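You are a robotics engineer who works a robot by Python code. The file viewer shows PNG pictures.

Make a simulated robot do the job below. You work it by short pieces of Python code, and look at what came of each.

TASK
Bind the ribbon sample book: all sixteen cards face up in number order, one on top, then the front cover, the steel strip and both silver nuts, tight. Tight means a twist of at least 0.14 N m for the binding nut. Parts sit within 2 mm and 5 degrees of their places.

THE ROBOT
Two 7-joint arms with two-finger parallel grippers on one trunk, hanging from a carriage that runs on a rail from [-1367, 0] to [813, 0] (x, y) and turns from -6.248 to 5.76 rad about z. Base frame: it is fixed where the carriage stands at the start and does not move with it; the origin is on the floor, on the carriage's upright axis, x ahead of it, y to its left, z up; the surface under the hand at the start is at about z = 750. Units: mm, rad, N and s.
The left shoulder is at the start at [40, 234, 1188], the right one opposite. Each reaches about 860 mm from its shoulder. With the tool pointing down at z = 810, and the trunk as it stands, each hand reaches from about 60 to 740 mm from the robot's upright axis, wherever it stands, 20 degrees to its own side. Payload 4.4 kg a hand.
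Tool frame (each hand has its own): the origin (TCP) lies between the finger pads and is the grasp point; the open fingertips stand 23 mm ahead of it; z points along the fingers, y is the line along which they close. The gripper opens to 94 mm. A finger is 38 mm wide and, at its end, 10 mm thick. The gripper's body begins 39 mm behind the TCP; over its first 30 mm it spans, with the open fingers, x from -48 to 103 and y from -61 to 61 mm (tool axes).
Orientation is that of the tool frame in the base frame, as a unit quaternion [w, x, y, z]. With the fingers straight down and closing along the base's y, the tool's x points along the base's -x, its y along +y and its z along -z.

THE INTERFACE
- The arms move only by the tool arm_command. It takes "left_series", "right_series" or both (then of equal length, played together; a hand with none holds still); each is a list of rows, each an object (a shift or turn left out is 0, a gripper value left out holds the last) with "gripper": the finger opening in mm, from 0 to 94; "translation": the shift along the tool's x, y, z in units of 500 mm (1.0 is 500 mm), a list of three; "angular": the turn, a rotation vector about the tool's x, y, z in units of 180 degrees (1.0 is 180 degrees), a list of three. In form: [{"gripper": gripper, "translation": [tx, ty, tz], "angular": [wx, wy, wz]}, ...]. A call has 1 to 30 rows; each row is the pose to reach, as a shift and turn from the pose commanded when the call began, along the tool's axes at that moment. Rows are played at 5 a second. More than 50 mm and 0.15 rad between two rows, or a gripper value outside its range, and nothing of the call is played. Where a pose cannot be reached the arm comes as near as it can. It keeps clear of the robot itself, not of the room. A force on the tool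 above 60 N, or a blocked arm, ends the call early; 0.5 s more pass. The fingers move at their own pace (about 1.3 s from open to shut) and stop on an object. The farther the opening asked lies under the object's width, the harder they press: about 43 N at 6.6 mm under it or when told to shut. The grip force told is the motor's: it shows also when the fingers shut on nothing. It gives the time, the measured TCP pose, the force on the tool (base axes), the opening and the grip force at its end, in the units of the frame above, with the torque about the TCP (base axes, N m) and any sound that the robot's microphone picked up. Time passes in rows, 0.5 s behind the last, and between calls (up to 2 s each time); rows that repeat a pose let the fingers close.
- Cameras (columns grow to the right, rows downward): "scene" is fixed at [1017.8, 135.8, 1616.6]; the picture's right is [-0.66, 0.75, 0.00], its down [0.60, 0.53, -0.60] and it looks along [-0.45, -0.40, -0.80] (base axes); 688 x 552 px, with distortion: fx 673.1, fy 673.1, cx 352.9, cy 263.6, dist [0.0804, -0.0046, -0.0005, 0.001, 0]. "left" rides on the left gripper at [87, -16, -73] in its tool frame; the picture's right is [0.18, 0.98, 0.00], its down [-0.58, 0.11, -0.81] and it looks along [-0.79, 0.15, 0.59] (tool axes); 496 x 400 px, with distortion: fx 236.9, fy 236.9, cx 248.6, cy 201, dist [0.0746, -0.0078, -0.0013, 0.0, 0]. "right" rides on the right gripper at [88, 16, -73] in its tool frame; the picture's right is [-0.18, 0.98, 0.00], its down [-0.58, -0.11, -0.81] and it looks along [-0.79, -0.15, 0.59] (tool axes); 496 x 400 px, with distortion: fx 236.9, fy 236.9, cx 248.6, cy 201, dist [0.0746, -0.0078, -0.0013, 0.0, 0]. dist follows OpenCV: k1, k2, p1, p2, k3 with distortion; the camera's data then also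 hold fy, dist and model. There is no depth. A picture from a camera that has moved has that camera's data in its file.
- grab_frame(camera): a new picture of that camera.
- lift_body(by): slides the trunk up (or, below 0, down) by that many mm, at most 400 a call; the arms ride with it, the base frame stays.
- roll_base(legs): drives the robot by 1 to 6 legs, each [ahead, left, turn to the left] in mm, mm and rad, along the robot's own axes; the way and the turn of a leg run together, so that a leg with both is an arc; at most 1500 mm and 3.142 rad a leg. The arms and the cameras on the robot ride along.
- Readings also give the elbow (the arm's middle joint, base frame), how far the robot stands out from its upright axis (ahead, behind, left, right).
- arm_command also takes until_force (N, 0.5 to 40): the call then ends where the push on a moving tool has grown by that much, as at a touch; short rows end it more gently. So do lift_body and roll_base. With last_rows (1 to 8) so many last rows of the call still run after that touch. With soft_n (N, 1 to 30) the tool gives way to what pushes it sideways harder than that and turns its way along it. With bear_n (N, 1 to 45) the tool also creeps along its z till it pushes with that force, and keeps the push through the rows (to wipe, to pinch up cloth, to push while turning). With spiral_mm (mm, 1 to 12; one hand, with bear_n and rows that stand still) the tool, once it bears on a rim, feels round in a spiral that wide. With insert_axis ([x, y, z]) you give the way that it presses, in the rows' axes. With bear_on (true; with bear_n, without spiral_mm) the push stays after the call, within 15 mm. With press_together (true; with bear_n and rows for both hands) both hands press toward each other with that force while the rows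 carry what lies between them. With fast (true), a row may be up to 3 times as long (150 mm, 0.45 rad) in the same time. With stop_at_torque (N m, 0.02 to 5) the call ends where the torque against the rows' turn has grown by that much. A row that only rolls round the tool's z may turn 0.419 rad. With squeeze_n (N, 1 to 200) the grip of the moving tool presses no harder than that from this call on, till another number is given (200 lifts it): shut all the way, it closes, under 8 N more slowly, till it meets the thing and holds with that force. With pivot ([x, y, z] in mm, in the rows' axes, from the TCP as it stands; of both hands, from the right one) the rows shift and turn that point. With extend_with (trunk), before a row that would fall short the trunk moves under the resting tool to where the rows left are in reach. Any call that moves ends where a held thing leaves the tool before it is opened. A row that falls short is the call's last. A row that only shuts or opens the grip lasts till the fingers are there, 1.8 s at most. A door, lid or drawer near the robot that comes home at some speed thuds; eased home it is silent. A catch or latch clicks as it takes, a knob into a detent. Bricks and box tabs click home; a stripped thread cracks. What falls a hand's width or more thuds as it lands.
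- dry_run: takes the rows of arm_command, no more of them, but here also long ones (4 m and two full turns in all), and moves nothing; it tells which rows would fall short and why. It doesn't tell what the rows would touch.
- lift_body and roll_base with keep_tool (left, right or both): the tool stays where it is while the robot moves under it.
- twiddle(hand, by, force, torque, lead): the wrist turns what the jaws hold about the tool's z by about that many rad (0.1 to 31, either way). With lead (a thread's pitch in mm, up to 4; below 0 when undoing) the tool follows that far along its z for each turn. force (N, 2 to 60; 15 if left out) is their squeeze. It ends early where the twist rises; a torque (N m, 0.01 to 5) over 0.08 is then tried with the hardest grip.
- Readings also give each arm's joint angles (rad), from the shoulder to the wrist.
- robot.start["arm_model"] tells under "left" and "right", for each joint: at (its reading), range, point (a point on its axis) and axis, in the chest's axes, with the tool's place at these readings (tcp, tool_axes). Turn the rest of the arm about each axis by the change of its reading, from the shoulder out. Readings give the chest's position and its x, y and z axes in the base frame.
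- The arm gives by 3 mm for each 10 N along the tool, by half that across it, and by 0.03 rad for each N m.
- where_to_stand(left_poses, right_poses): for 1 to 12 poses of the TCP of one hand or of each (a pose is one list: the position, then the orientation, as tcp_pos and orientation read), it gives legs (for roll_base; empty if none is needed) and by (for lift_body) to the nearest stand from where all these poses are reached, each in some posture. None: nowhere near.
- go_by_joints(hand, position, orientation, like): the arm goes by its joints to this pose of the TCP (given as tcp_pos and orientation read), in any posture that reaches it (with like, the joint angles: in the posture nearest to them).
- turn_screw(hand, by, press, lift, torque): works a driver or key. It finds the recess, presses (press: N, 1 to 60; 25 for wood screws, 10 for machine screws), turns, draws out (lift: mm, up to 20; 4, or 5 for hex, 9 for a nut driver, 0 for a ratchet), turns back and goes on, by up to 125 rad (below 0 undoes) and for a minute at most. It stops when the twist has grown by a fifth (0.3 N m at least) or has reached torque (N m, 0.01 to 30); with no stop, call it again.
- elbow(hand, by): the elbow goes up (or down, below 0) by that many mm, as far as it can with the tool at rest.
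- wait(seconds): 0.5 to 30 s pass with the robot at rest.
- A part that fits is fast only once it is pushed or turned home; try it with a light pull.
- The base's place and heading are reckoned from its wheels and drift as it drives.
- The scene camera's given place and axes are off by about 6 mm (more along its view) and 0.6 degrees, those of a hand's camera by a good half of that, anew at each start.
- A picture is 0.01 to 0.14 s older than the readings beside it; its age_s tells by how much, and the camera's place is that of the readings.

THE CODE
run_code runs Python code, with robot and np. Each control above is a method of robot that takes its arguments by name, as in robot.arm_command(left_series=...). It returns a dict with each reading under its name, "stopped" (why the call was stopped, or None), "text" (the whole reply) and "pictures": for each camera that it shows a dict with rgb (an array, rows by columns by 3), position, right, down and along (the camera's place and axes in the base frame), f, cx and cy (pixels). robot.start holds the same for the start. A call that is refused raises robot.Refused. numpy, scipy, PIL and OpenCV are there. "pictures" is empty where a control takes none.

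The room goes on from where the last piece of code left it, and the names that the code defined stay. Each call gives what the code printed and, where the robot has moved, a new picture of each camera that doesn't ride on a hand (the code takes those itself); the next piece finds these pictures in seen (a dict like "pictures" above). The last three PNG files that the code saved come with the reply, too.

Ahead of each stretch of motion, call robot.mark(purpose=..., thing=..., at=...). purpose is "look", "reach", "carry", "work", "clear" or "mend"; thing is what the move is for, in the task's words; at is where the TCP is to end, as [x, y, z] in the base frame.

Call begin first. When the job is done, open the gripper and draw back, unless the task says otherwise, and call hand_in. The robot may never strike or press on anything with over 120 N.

Request:
begin()

```text
The code runs in /workdir/runs/start0.
clock: 0.0
left_tcp_pos: [444.7, 61.9, 1045.9]
left_orientation: [0.0, 0.0, 1.0, 0.0]
left_wrist_force: [-0.1, -0.2, 0.5]
left_wrist_torque: [0.0, -0.01, 0.0]
left_gripper_width: 93.9
left_gripper_force: 0.1
left_joint angles: [1.208, 0.396, -1.077, 1.974, 1.375, -2.011, 1.45]
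left_elbow: [377.6, 353.8, 1073.1]
right_tcp_pos: [470.9, -390.7, 991.7]
right_orientation: [0.0, -0.001, 1.0, 0.001]
right_wrist_force: [-0.9, -0.6, 0.3]
right_wrist_torque: [-0.03, -0.02, -0.01]
right_gripper_width: 94.0
right_gripper_force: 0.1
right_joint angles: [0.67, 0.949, -0.438, 1.901, 1.189, -2.009, 0.581]
right_elbow: [205.8, -531.1, 1024.9]
trunk travel left (down, up): [-325.0, 445.0]
robot x, y, heading: [0.7, -4.0, -0.003]
stands out: [526.0, 94.0, 427.0, 615.0]
chest position: [-0.1, 0.2, 1188.2]
chest axes: [[1.0, 0.0, 0.0], [0.0, 1.0, 0.0], [0.0, 0.0, 1.0]]
at 0 s; pictures: scene
```

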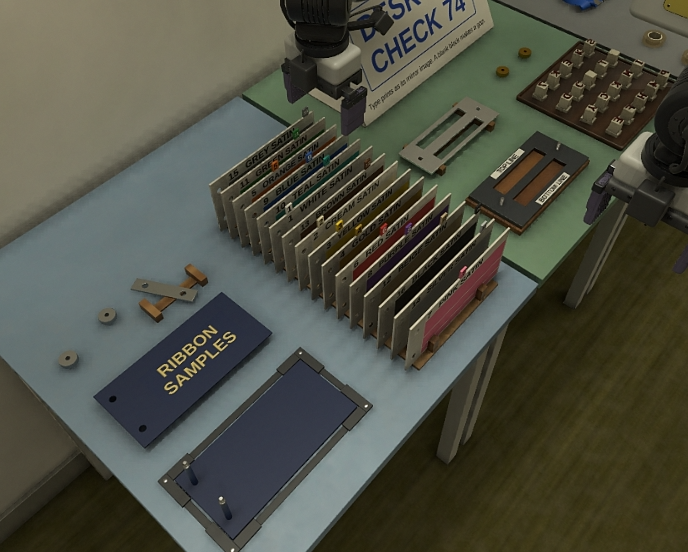

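```python
import numpy as np, cv2, json
from PIL import Image
print({k:v for k,v in robot.start.items() if k not in('pictures','text')})
def save(im,name,scale=1):
    I=Image.fromarray(im)
    if scale!=1: I=I.resize((int(I.width*scale),int(I.height*scale)),Image.LANCZOS)
    I.save(name)
P0={}
for c in ['scene','left','right']:
    r=robot.grab_frame(camera=c)
    print(r.keys())
    p=r['pictures'][c]; P0[c]=p
    print({k:v for k,v in p.items() if k!='rgb'})
    save(p['rgb'],c+'.png',2)
```

```text
{'stopped': None, 'clock': 0.0, 'left_tcp_pos': [444.7, 61.9, 1045.9], 'left_orientation': [0.0, 0.0, 1.0, 0.0], 'left_wrist_force': [-0.1, -0.2, 0.5], 'left_wrist_torque': [0.0, -0.01, 0.0], 'left_gripper_width': 93.9, 'left_gripper_force': 0.1, 'left_joint angles': [1.208, 0.396, -1.077, 1.974, 1.375, -2.011, 1.45], 'left_elbow': [377.6, 353.8, 1073.1], 'right_tcp_pos': [470.9, -390.7, 991.7], 'right_orientation': [0.0, -0.001, 1.0, 0.001], 'right_wrist_force': [-0.9, -0.6, 0.3], 'right_wrist_torque': [-0.03, -0.02, -0.01], 'right_gripper_width': 94.0, 'right_gripper_force': 0.1, 'right_joint angles': [0.67, 0.949, -0.438, 1.901, 1.189, -2.009, 0.581], 'right_elbow': [205.8, -531.1, 1024.9], 'trunk travel left (down, up)': [-325.0, 445.0], 'robot x, y, heading': [0.7, -4.0, -0.003], 'stands out': [526.0, 94.0, 427.0, 615.0], 'chest position': [-0.1, 0.2, 1188.2], 'chest axes': [[1.0, 0.0, 0.0], [0.0, 1.0, 0.0], [0.0, 0.0, 1.0]], 'arm_model': {'left': {'at': [1.20724, 0.39549, -1.07687, 1.97309, 1.37549, -2.0101, 1.45019], 'range': [[-1.15192, 2.96706], [-0.40143, 2.56563], [-2.56563, 2.56563], [0.03491, 2.51327], [-2.86234, 2.86234], [-2.00713, 2.00713], [-3.00197, 3.00197]], 'point': [[40.0, 161.4, 0.0], [40.0, 234.4, 0.0], [136.9, 277.6, -36.8], [378.2, 353.2, -112.8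], [420.3, 260.7, -74.0], [444.5, 61.9, 20.1], [444.5, 61.9, -34.9]], 'axis': [[0.0, -1.0, 0.0], [0.3556, 0.0, 0.9346], [-0.8625, -0.3852, 0.3282], [-0.1424, -0.4374, -0.8879], [-0.1091, 0.8985, -0.4252], [-0.9927, -0.1204, 0.0001], [0.0001, -0.0001, 1.0]], 'slides': [False, False, False, False, False, False, False], 'tcp': [444.4, 61.9, -141.9], 'tool_axes': [[-1.0, -0.0001, 0.0001], [-0.0001, 1.0, 0.0001], [-0.0001, 0.0001, -1.0]]}, 'right': {'at': [0.67073, 0.94928, -0.43895, 1.90049, 1.18874, -2.00887, 0.58102], 'range': [[-1.15192, 2.96706], [-0.40143, 2.56563], [-2.56563, 2.56563], [0.03491, 2.51327], [-2.86234, 2.86234], [-2.00713, 2.00713], [-3.00197, 3.00197]], 'point': [[40.0, -161.4, 0.0], [40.0, -234.3, 0.0], [80.7, -325.7, -51.2], [204.4, -531.1, -161.7], [303.3, -500.8, -128.0], [470.9, -390.8, -34.2], [470.9, -390.8, -89.2]], 'axis': [[0.0, -1.0, 0.0], [-0.7833, 0.0, -0.6216], [0.362, -0.813, -0.4561], [-0.1246, -0.5271, 0.8406], [0.7569, 0.4972, 0.424], [0.5488, -0.836, 0.0006], [0.0001, -0.0007, -1.0]], 'slides': [False, False, False, False, False, False, False], 'tcp': [470.9, -390.9, -196.2], 'tool_axes': [[-1.0, 0.0002, -0.0001], [0.0002, 1.0, -0.0007], [0.0001, -0.0007, -1.0]]}}}
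dict_keys(['stopped', 'text', 'taken', 'pictures'])
{'position': array([1017.8,  135.8, 1616.6]), 'right': array([-0.6646,  0.7472,  0.    ]), 'down': array([ 0.5978,  0.5316, -0.6   ]), 'along': array([-0.4483, -0.3987, -0.8   ]), 'f': 673.1, 'cx': 352.9, 'cy': 263.6, 'fy': 673.1, 'dist': array([ 0.0804, -0.0046, -0.0005,  0.001 ,  0.    ]), 'model': 'radial', 'age_s': 0.036}
dict_keys(['stopped', 'text', 'taken', 'pictures'])
{'position': array([ 357.4,   44.3, 1118.2]), 'right': array([-1.841e-01,  9.829e-01,  9.000e-04]), 'down': array([0.5812, 0.1081, 0.8065]), 'along': array([ 0.7926,  0.149 , -0.5912]), 'f': 236.9, 'cx': 248.6, 'cy': 201.0, 'fy': 236.9, 'dist': array([ 0.0746, -0.0078, -0.0013,  0.    ,  0.    ]), 'model': 'radial', 'age_s': 0.026}
dict_keys(['stopped', 'text', 'taken', 'pictures'])
{'position': array([ 382.8, -374.5, 1064.8]), 'right': array([ 0.1838,  0.983 , -0.0014]), 'down': array([ 0.5813, -0.1075,  0.8065]), 'along': array([ 0.7927, -0.149 , -0.5911]), 'f': 236.9, 'cx': 248.6, 'cy': 201.0, 'fy': 236.9, 'dist': array([ 0.0746, -0.0078, -0.0013,  0.    ,  0.    ]), 'model': 'radial', 'age_s': 0.016}
at 0 s; pictures: scene.png, left.png, right.png
```

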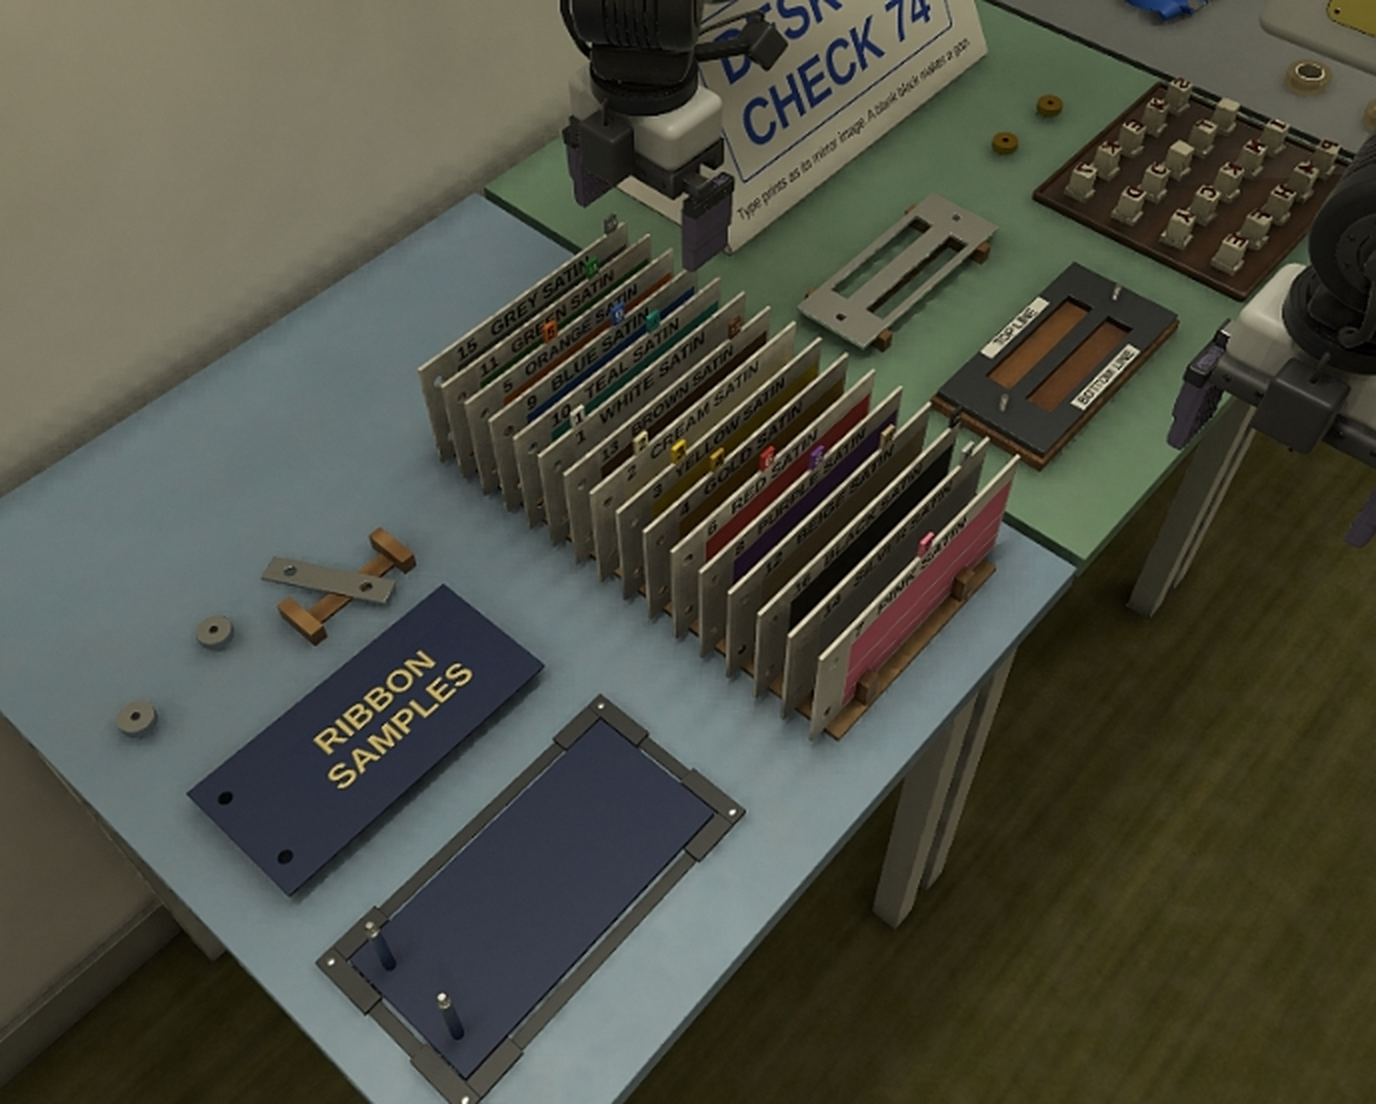

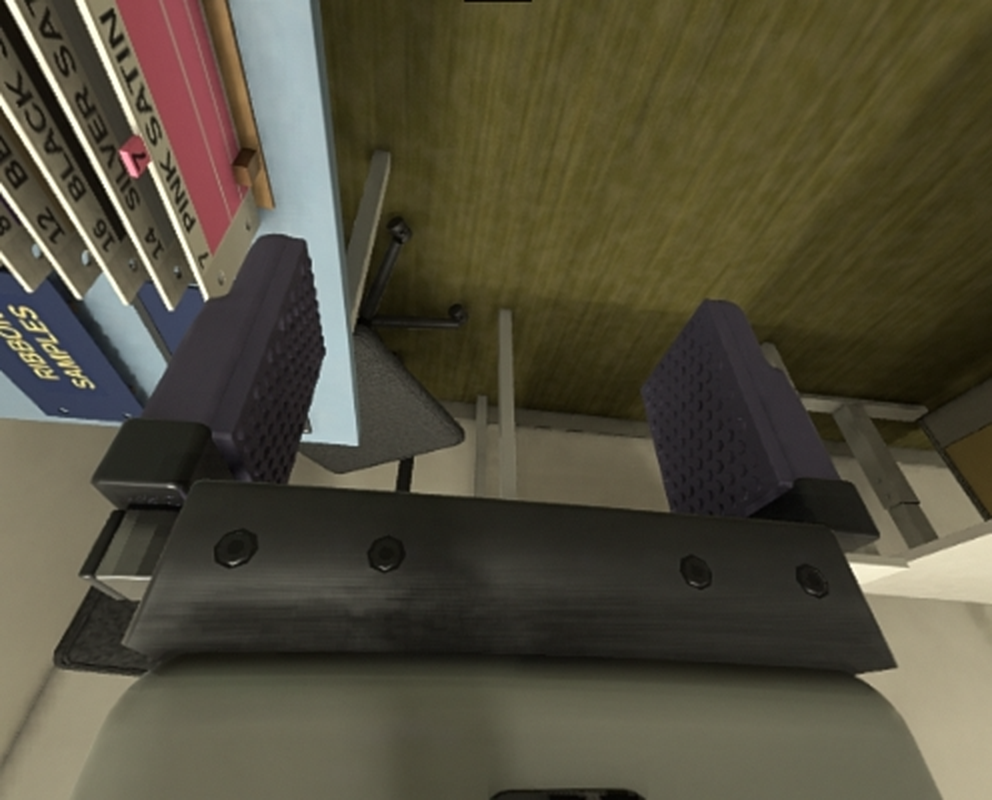

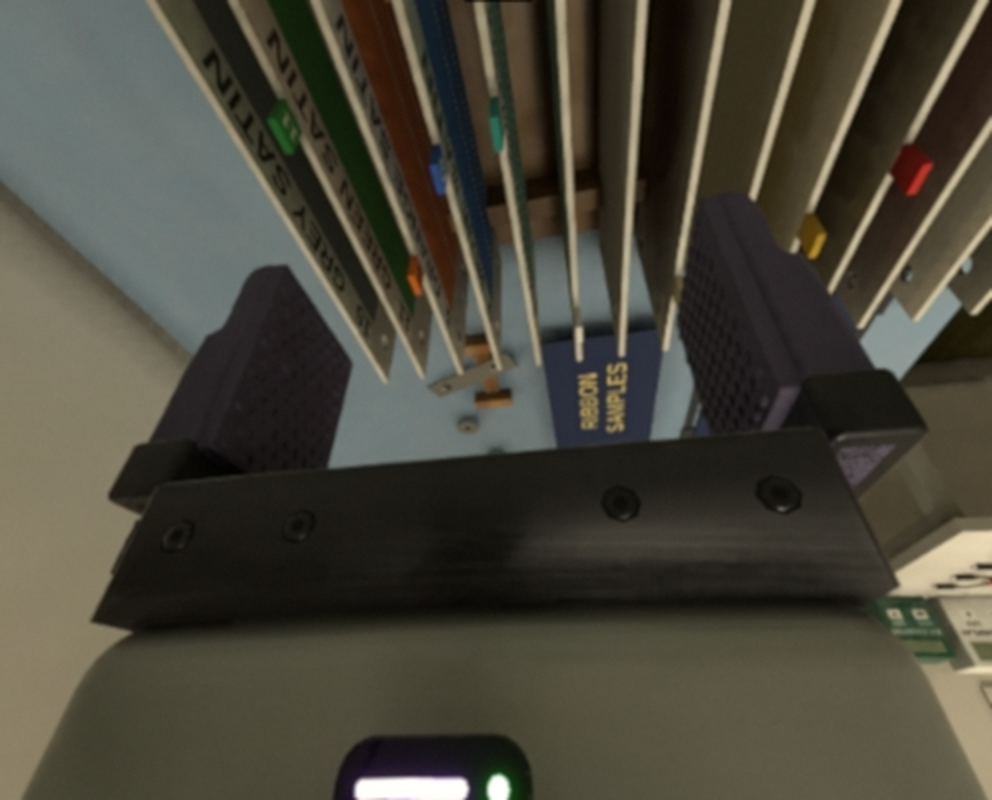

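```python
def crop(p,x0,y0,x1,y1,s,name,grid=True):
    im=p['rgb'] if isinstance(p,dict) else p
    c=cv2.resize(im[y0:y1,x0:x1],None,fx=s,fy=s,interpolation=cv2.INTER_CUBIC)
    c=np.ascontiguousarray(c)
    if grid:
        step=10 if s>=5 else 20
        for x in range((x0//step+1)*step,x1,step):
            X=int((x-x0+0.5)*s); cv2.line(c,(X,0),(X,8),(255,255,0),1); cv2.putText(c,str(x),(X-12,20),cv2.FONT_HERSHEY_SIMPLEX,0.38,(255,255,0),1)
        for y in range((y0//step+1)*step,y1,step):
            Y=int((y-y0+0.5)*s); cv2.line(c,(0,Y),(8,Y),(255,255,0),1); cv2.putText(c,str(y),(10,Y+4),cv2.FONT_HERSHEY_SIMPLEX,0.38,(255,255,0),1)
    Image.fromarray(c).save(name)
# average several scene frames to lower noise
def avg(cam,n=8):
    fr=[robot.grab_frame(camera=cam)['pictures'][cam] for i in range(n)]
    p=dict(fr[-1]); p['rgb']=np.clip(np.mean([f['rgb'].astype(float) for f in fr],0)+0.5,0,255).astype(np.uint8); return p
S0=avg('scene'); L0=avg('left'); R0=avg('right')
print(np.abs(S0['rgb'].astype(int)-P0['scene']['rgb']).mean())
crop(S0,195,95,405,305,6,'a.png'); crop(S0,320,180,530,390,6,'b.png'); crop(S0,40,240,290,460,5,'c.png')
```

```text
0.6072061776766655
at 0 s; pictures: a.png, b.png, c.png
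```

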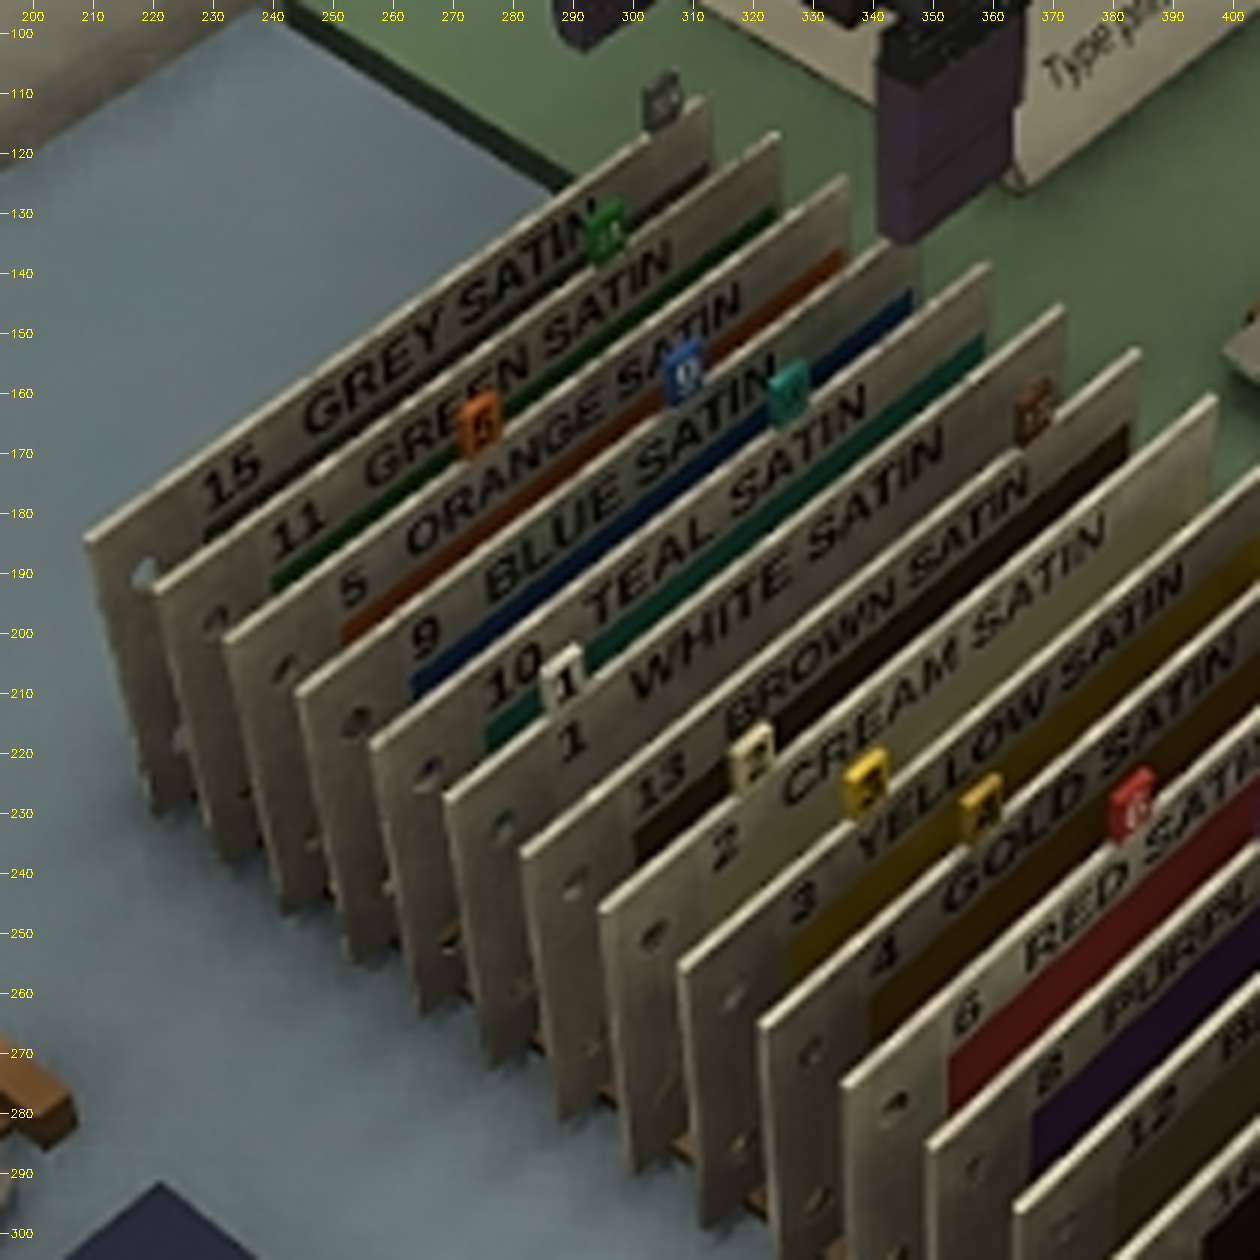

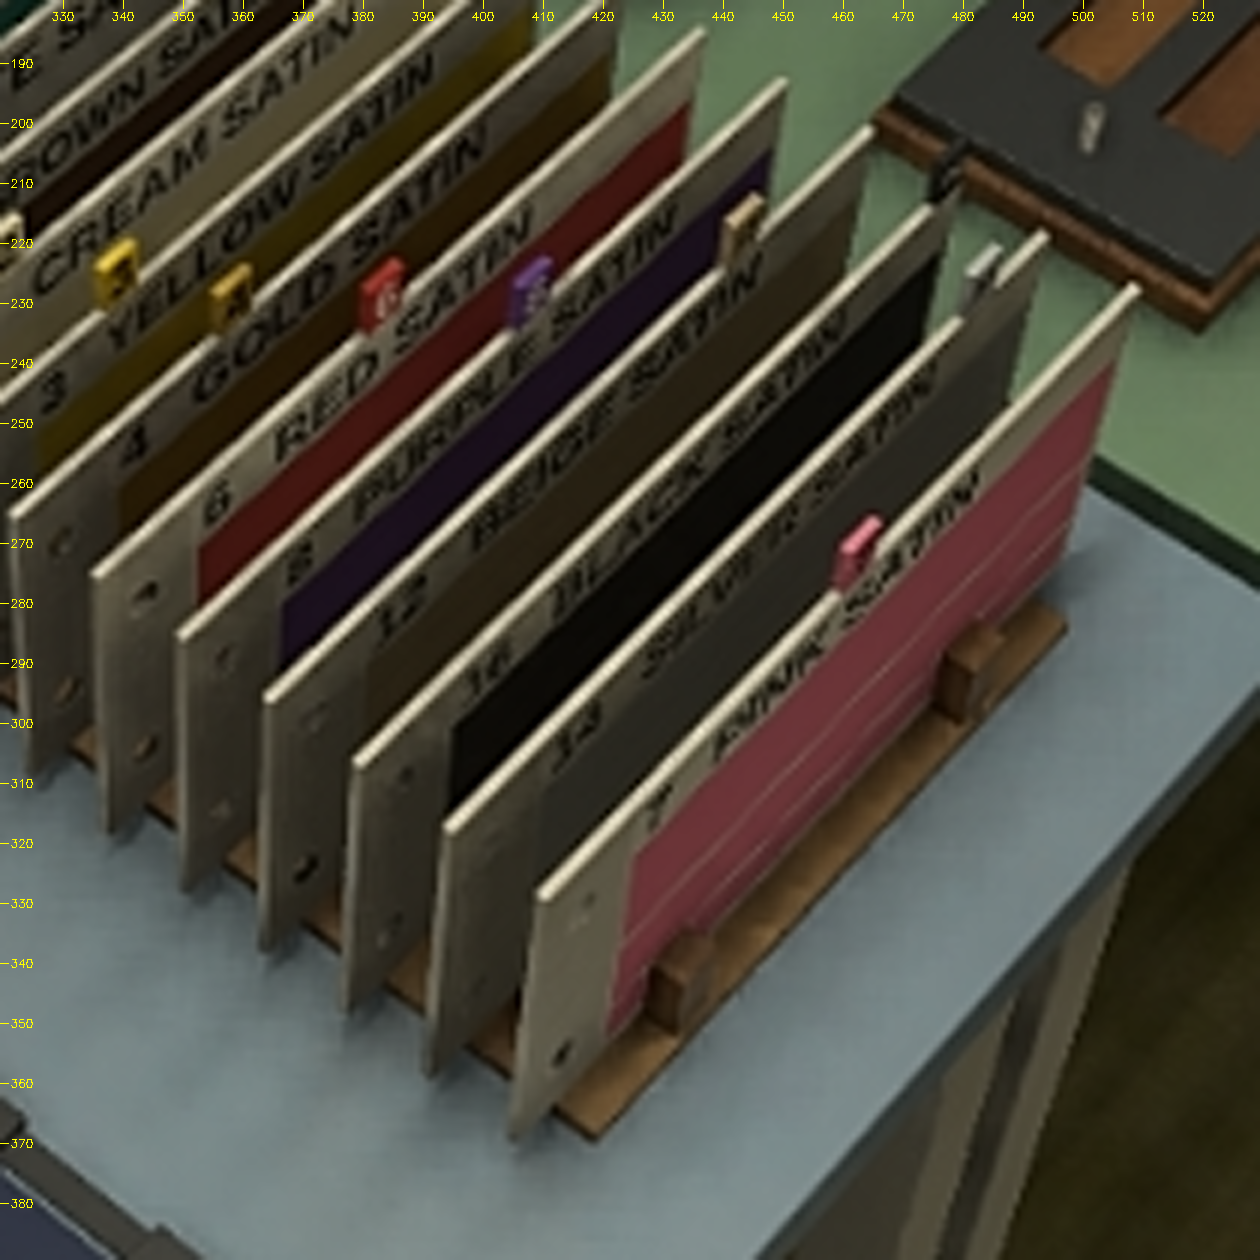

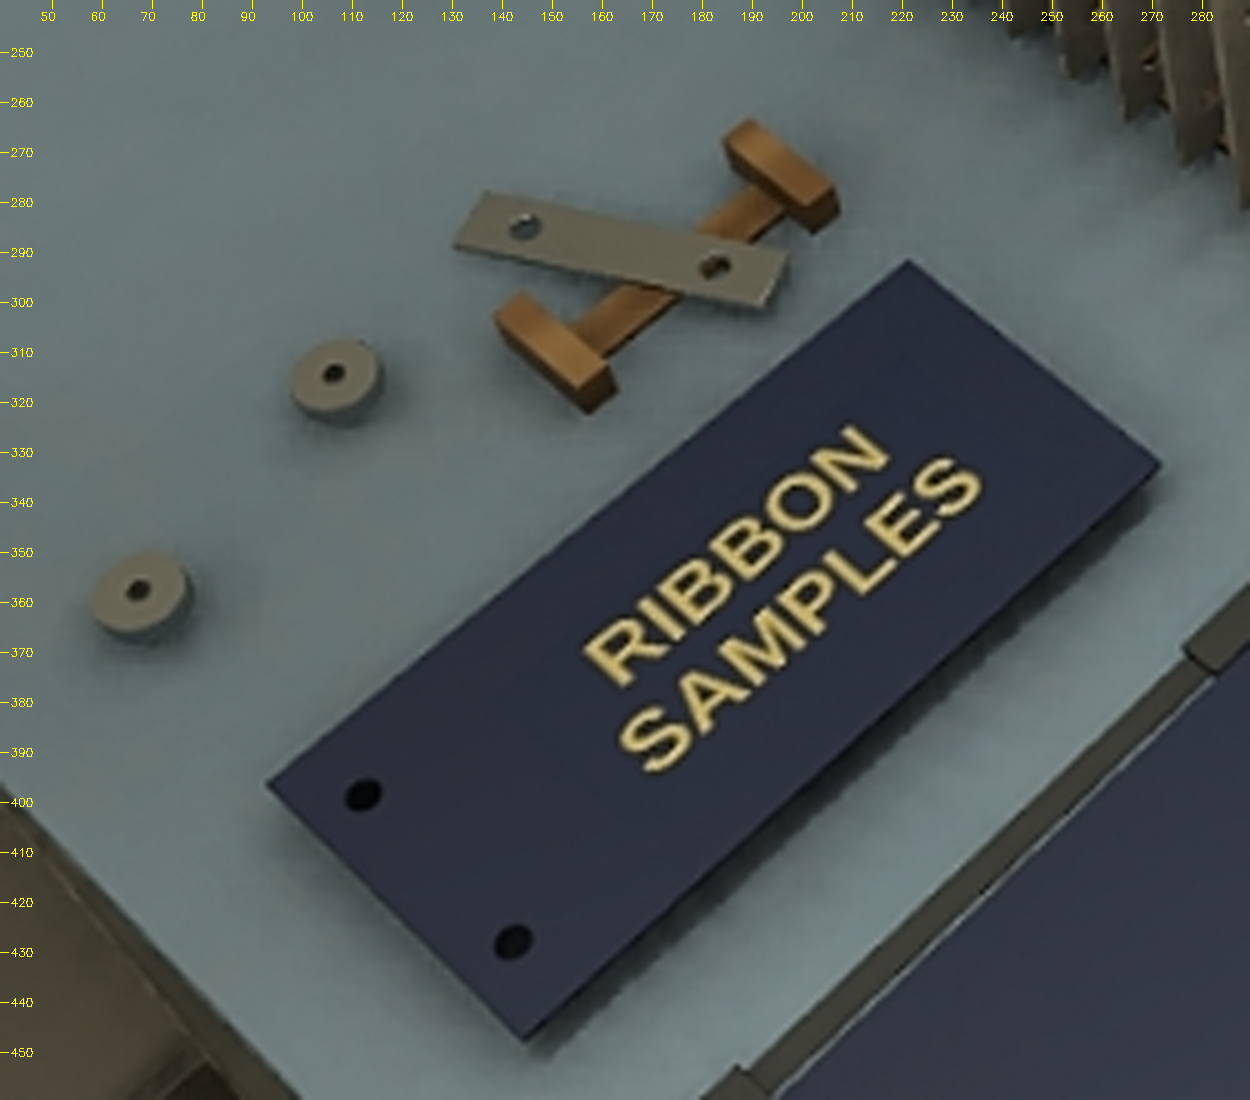

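```python
def ray(p,u,v):
    K=np.array([[p['f'],0,p['cx']],[0,p.get('fy',p['f']),p['cy']],[0,0,1]])
    x,y=cv2.undistortPoints(np.array([[[u,v]]],float),K,np.array(p['dist'],float),None,None,None,(3,50,1e-10)) [0,0] if False else cv2.undistortPointsIter(np.array([[[u,v]]],float),K,np.array(p['dist'],float),None,None,(3,50,1e-10))[0,0]
    d=x*np.array(p['right'])+y*np.array(p['down'])+np.array(p['along'])
    return np.array(p['position'],float),d/np.linalg.norm(d)
def proj(p,X):
    X=np.atleast_2d(np.array(X,float))-p['position']
    x=X@p['right'];y=X@p['down'];z=X@p['along']
    x=x/z;y=y/z;r2=x*x+y*y;k1,k2,p1,p2,k3=p['dist']
    s=1+k1*r2+k2*r2**2+k3*r2**3
    xd=x*s+2*p1*x*y+p2*(r2+2*x*x); yd=y*s+p1*(r2+2*y*y)+2*p2*x*y
    return np.c_[p['f']*xd+p['cx'],p['f']*yd+p['cy']]
def onz(p,u,v,z):
    o,d=ray(p,u,v); return o+d*(z-o[2])/d[2]
def tri(*obs):
    A=np.zeros((3,3));b=np.zeros(3)
    for p,u,v in obs:
        o,d=ray(p,u,v);M=np.eye(3)-np.outer(d,d);A+=M;b+=M@o
    X=np.linalg.solve(A,b)
    return X,[np.round(proj(p,X)[0]-(u,v),1) for p,u,v in obs]
np.set_printoptions(precision=2,suppress=True,linewidth=160)
try:
    print(onz(S0,300,353,755))
except Exception as e:
    print(e)
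    def ray(p,u,v):
        k1,k2,p1,p2,k3=p['dist']; xd=(u-p['cx'])/p['f'];yd=(v-p['cy'])/p['f'];x,y=xd,yd
        for i in range(40):
            r2=x*x+y*y;s=1+k1*r2+k2*r2**2+k3*r2**3
            x=(xd-2*p1*x*y-p2*(r2+2*x*x))/s;y=(yd-p1*(r2+2*y*y)-2*p2*x*y)/s
        d=x*np.array(p['right'])+y*np.array(p['down'])+np.array(p['along'])
        return np.array(p['position'],float),d/np.linalg.norm(d)
for n,(u,v,z) in dict(j1=(300,353,755),j2=(366,406,755),j3=(165,481,755),j4=(232,550,755),post1=(195,484,755),post2=(229,518,755),cv1=(93,396,765),cv2_=(144,448,765),cv3=(272,332,765),cv4=(221,291,765),n1=(67.5,357.5,760),n2=(106.5,314,760),s1=(144.5,285,765),s2=(182.5,292.7,765),c7a=(410,328.5,845),c7b=(508.5,227.5,845),c7c=(405,369.5,755),c15a=(209,184.5,845),c15b=(312,110.5,845),tab1=(540,281,750),tab2=(242,97,750)).items():
    print(n,onz(S0,u,v,z))
crop(S0,150,335,385,552,5,'a.png'); crop(S0,150,440,280,552,9,'b.png')
crop(R0,150,100,400,260,5,'c.png')
```

```text
[ 707.41 -243.14  755.  ]
j1 [ 707.41 -243.14  755.  ]
j2 [ 706.17 -117.28  755.  ]
j3 [ 953.06 -242.45  755.  ]
j4 [ 952.13 -116.79  755.  ]
post1 [ 930.6  -210.83  755.  ]
post2 [ 930.01 -147.12  755.  ]
cv1 [ 944.45 -403.38  765.  ]
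cv2_ [ 944.66 -292.46  765.  ]
cv3 [ 713.24 -293.96  765.  ]
cv4 [ 713.97 -404.64  765.  ]
n1 [ 932.27 -483.43  760.  ]
n2 [ 852.46 -503.36  760.  ]
s1 [ 783.84 -500.27  765.  ]
s2 [ 754.79 -445.93  765.  ]
c7a [ 615.68 -119.87  845.  ]
c7b [ 381.81 -120.62  845.  ]
c7c [ 626.82 -112.4   755.  ]
c15a [ 619.5  -519.66  845.  ]
c15b [ 386.48 -519.79  845.  ]
tab1 [362.73 -54.18 750.  ]
tab2 [ 371.82 -729.67  750.  ]
at 0 s; pictures: a.png, b.png, c.png
```

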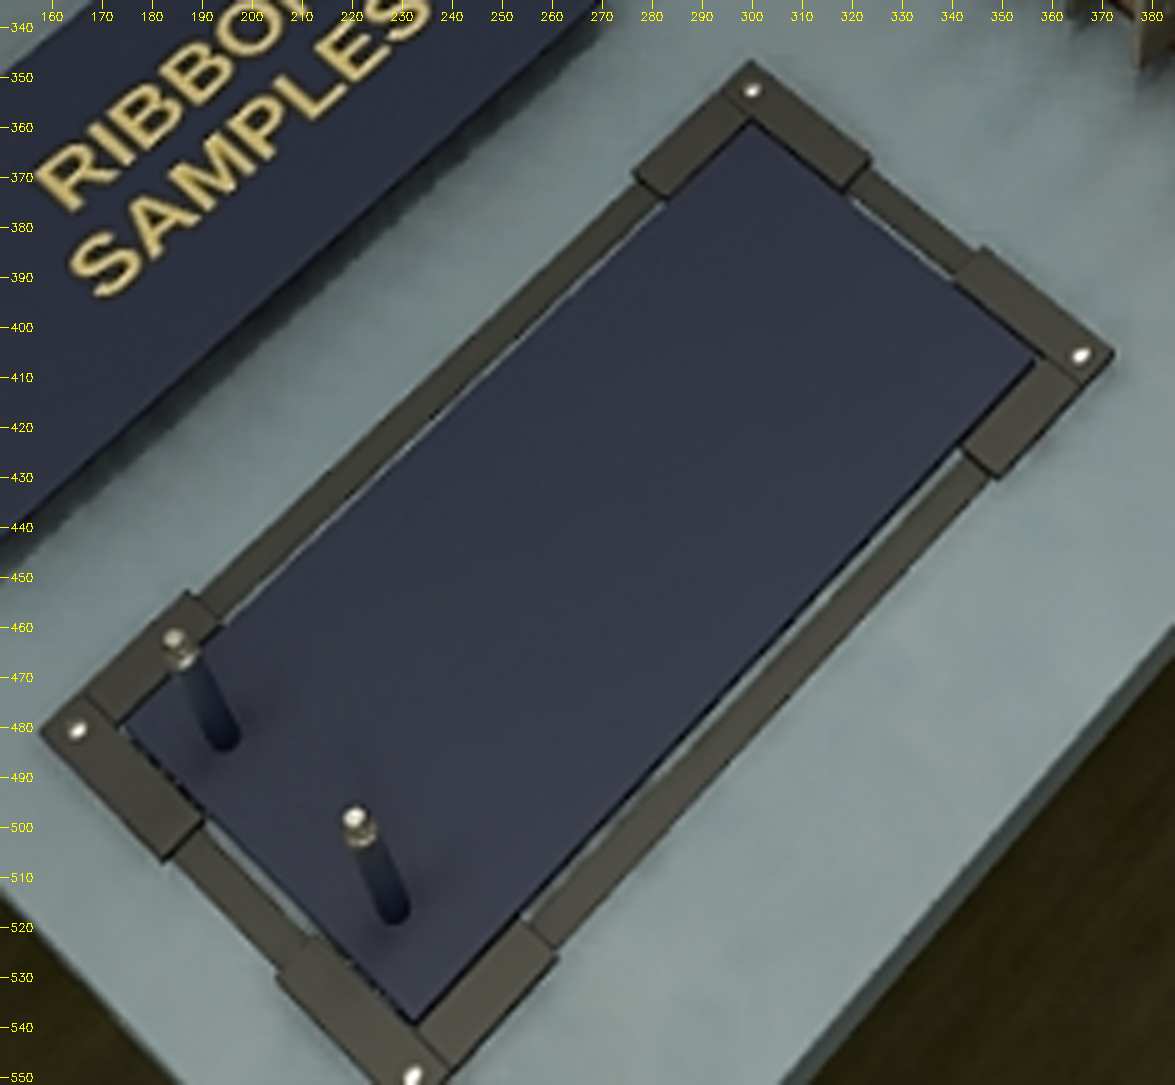

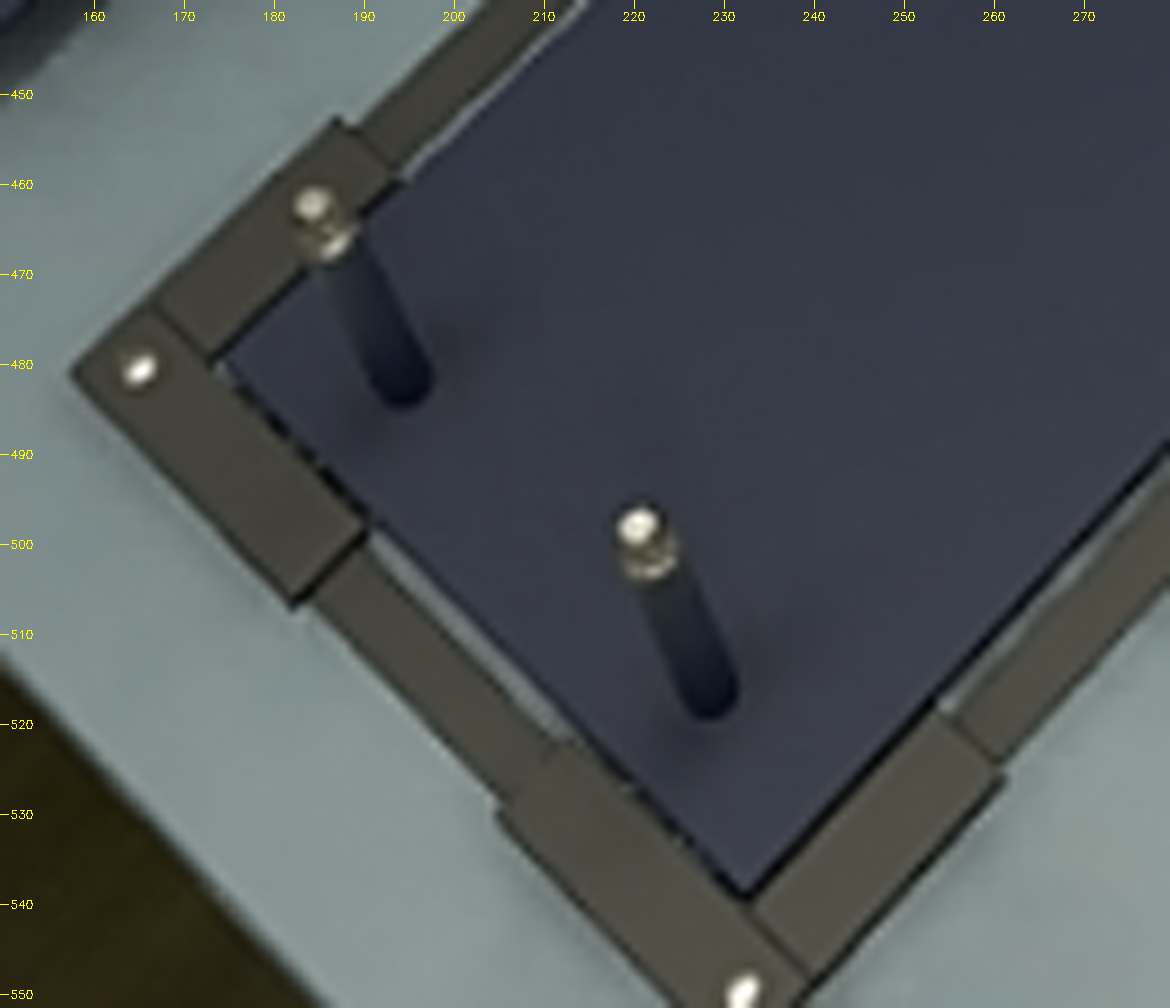

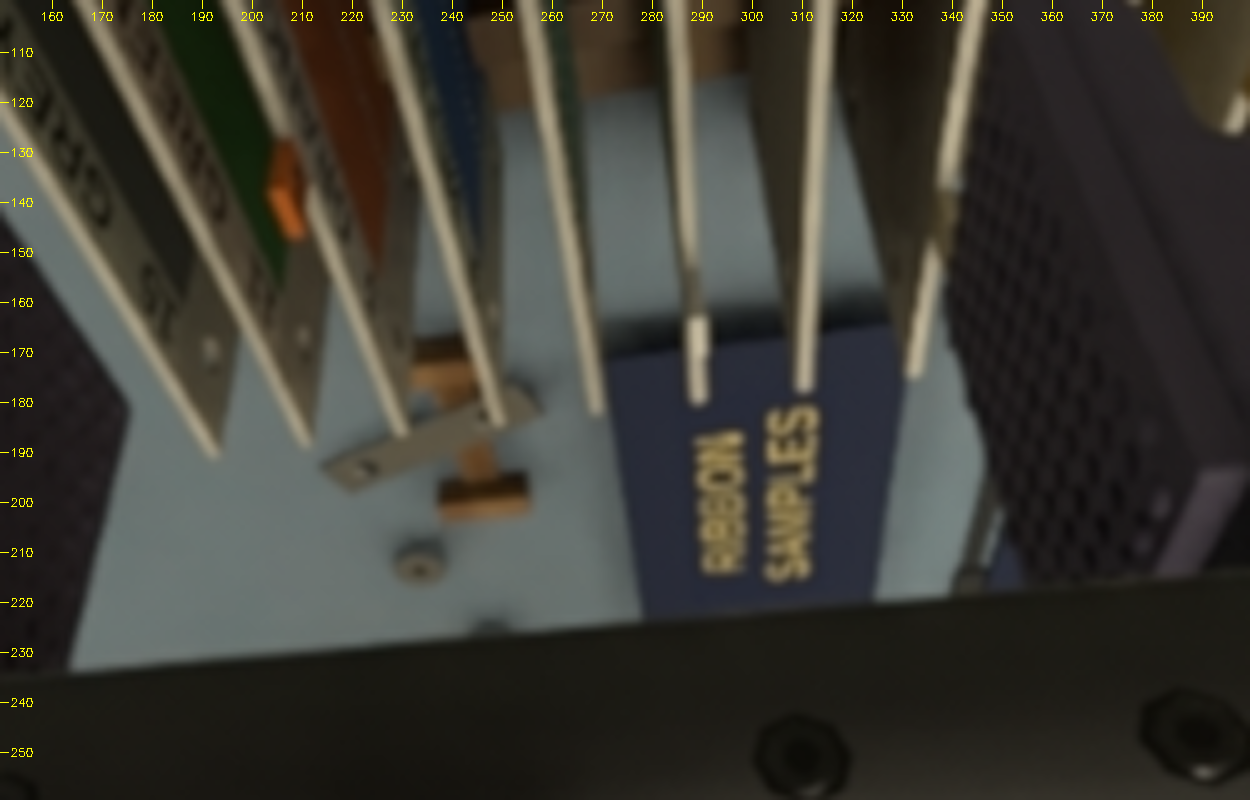

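```python
crop(L0,0,0,200,240,5,'a.png'); crop(S0,270,0,410,145,8,'b.png'); crop(S0,570,70,688,285,6,'c.png')
for n,(u,v,z) in dict(b1=(174.3,479.7,754),b2=(300,359,754),b3=(357,407,754),b4=(232.3,539,754),te1=(0,360,750),te2=(186,552,750),te3=(150,513,750),tf=(310,552,750),tf2=(385,459,750)).items():
    print(n,onz(S0,u,v,z))
print('cover corner',tri((S0,221,291.3),(R0,271,171.5)))
print('cover corner',tri((S0,272,332.4),(R0,328,164)))
print('card15',tri((S0,209,184.5),(R0,192.5,191)))
print('card1',tri((S0,269,227),(R0,289.5,180.5)))
print('card2',tri((S0,295,245.5),(R0,332.5,175)))
print('nut',tri((S0,106.5,314),(R0,233.5,213)))
print('striphole',tri((S0,144.5,285),(R0,221.5,193.5)))
print('card7',tri((S0,410,328.5),(L0,103,150)))
```

```text
b1 [ 944.22 -235.3   754.  ]
b2 [ 714.09 -236.69  754.  ]
b3 [ 715.17 -125.86  754.  ]
b4 [ 943.54 -126.1   754.  ]
te1 [ 995.25 -557.97  750.  ]
te2 [ 989.37 -158.16  750.  ]
te3 [ 989.61 -227.09  750.  ]
tf [891.34 -46.08 750.  ]
tf2 [744.11 -51.26 750.  ]
cover corner (array([ 711.78, -399.12,  761.4 ]), [array([3.9, 2.2]), array([-2.8,  2.3])])
cover corner (array([ 710.7 , -293.84,  759.22]), [array([1.7, 0.6]), array([-1.3,  0.9])])
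card15 (array([ 626.71, -503.95,  857.45]), [array([1.9, 2. ]), array([-2.2,  1.8])])
card1 (array([ 625.35, -370.1 ,  861.66]), [array([3.5, 1.9]), array([-3.4,  2.7])])
card2 (array([ 624.13, -317.28,  862.42]), [array([4. , 1.5]), array([-4.1,  3. ])])
nut (array([ 850.4 , -503.71,  750.93]), [array([2.8, 2.3]), array([-1.6,  1.4])])
striphole (array([ 777.92, -512.2 ,  743.74]), [array([1.6, 1.4]), array([-1.1,  1. ])])
card7 (array([ 623.65, -113.85,  859.46]), [array([0.6, 0.8]), array([-1., -0.])])
at 0 s; pictures: a.png, b.png, c.png
```

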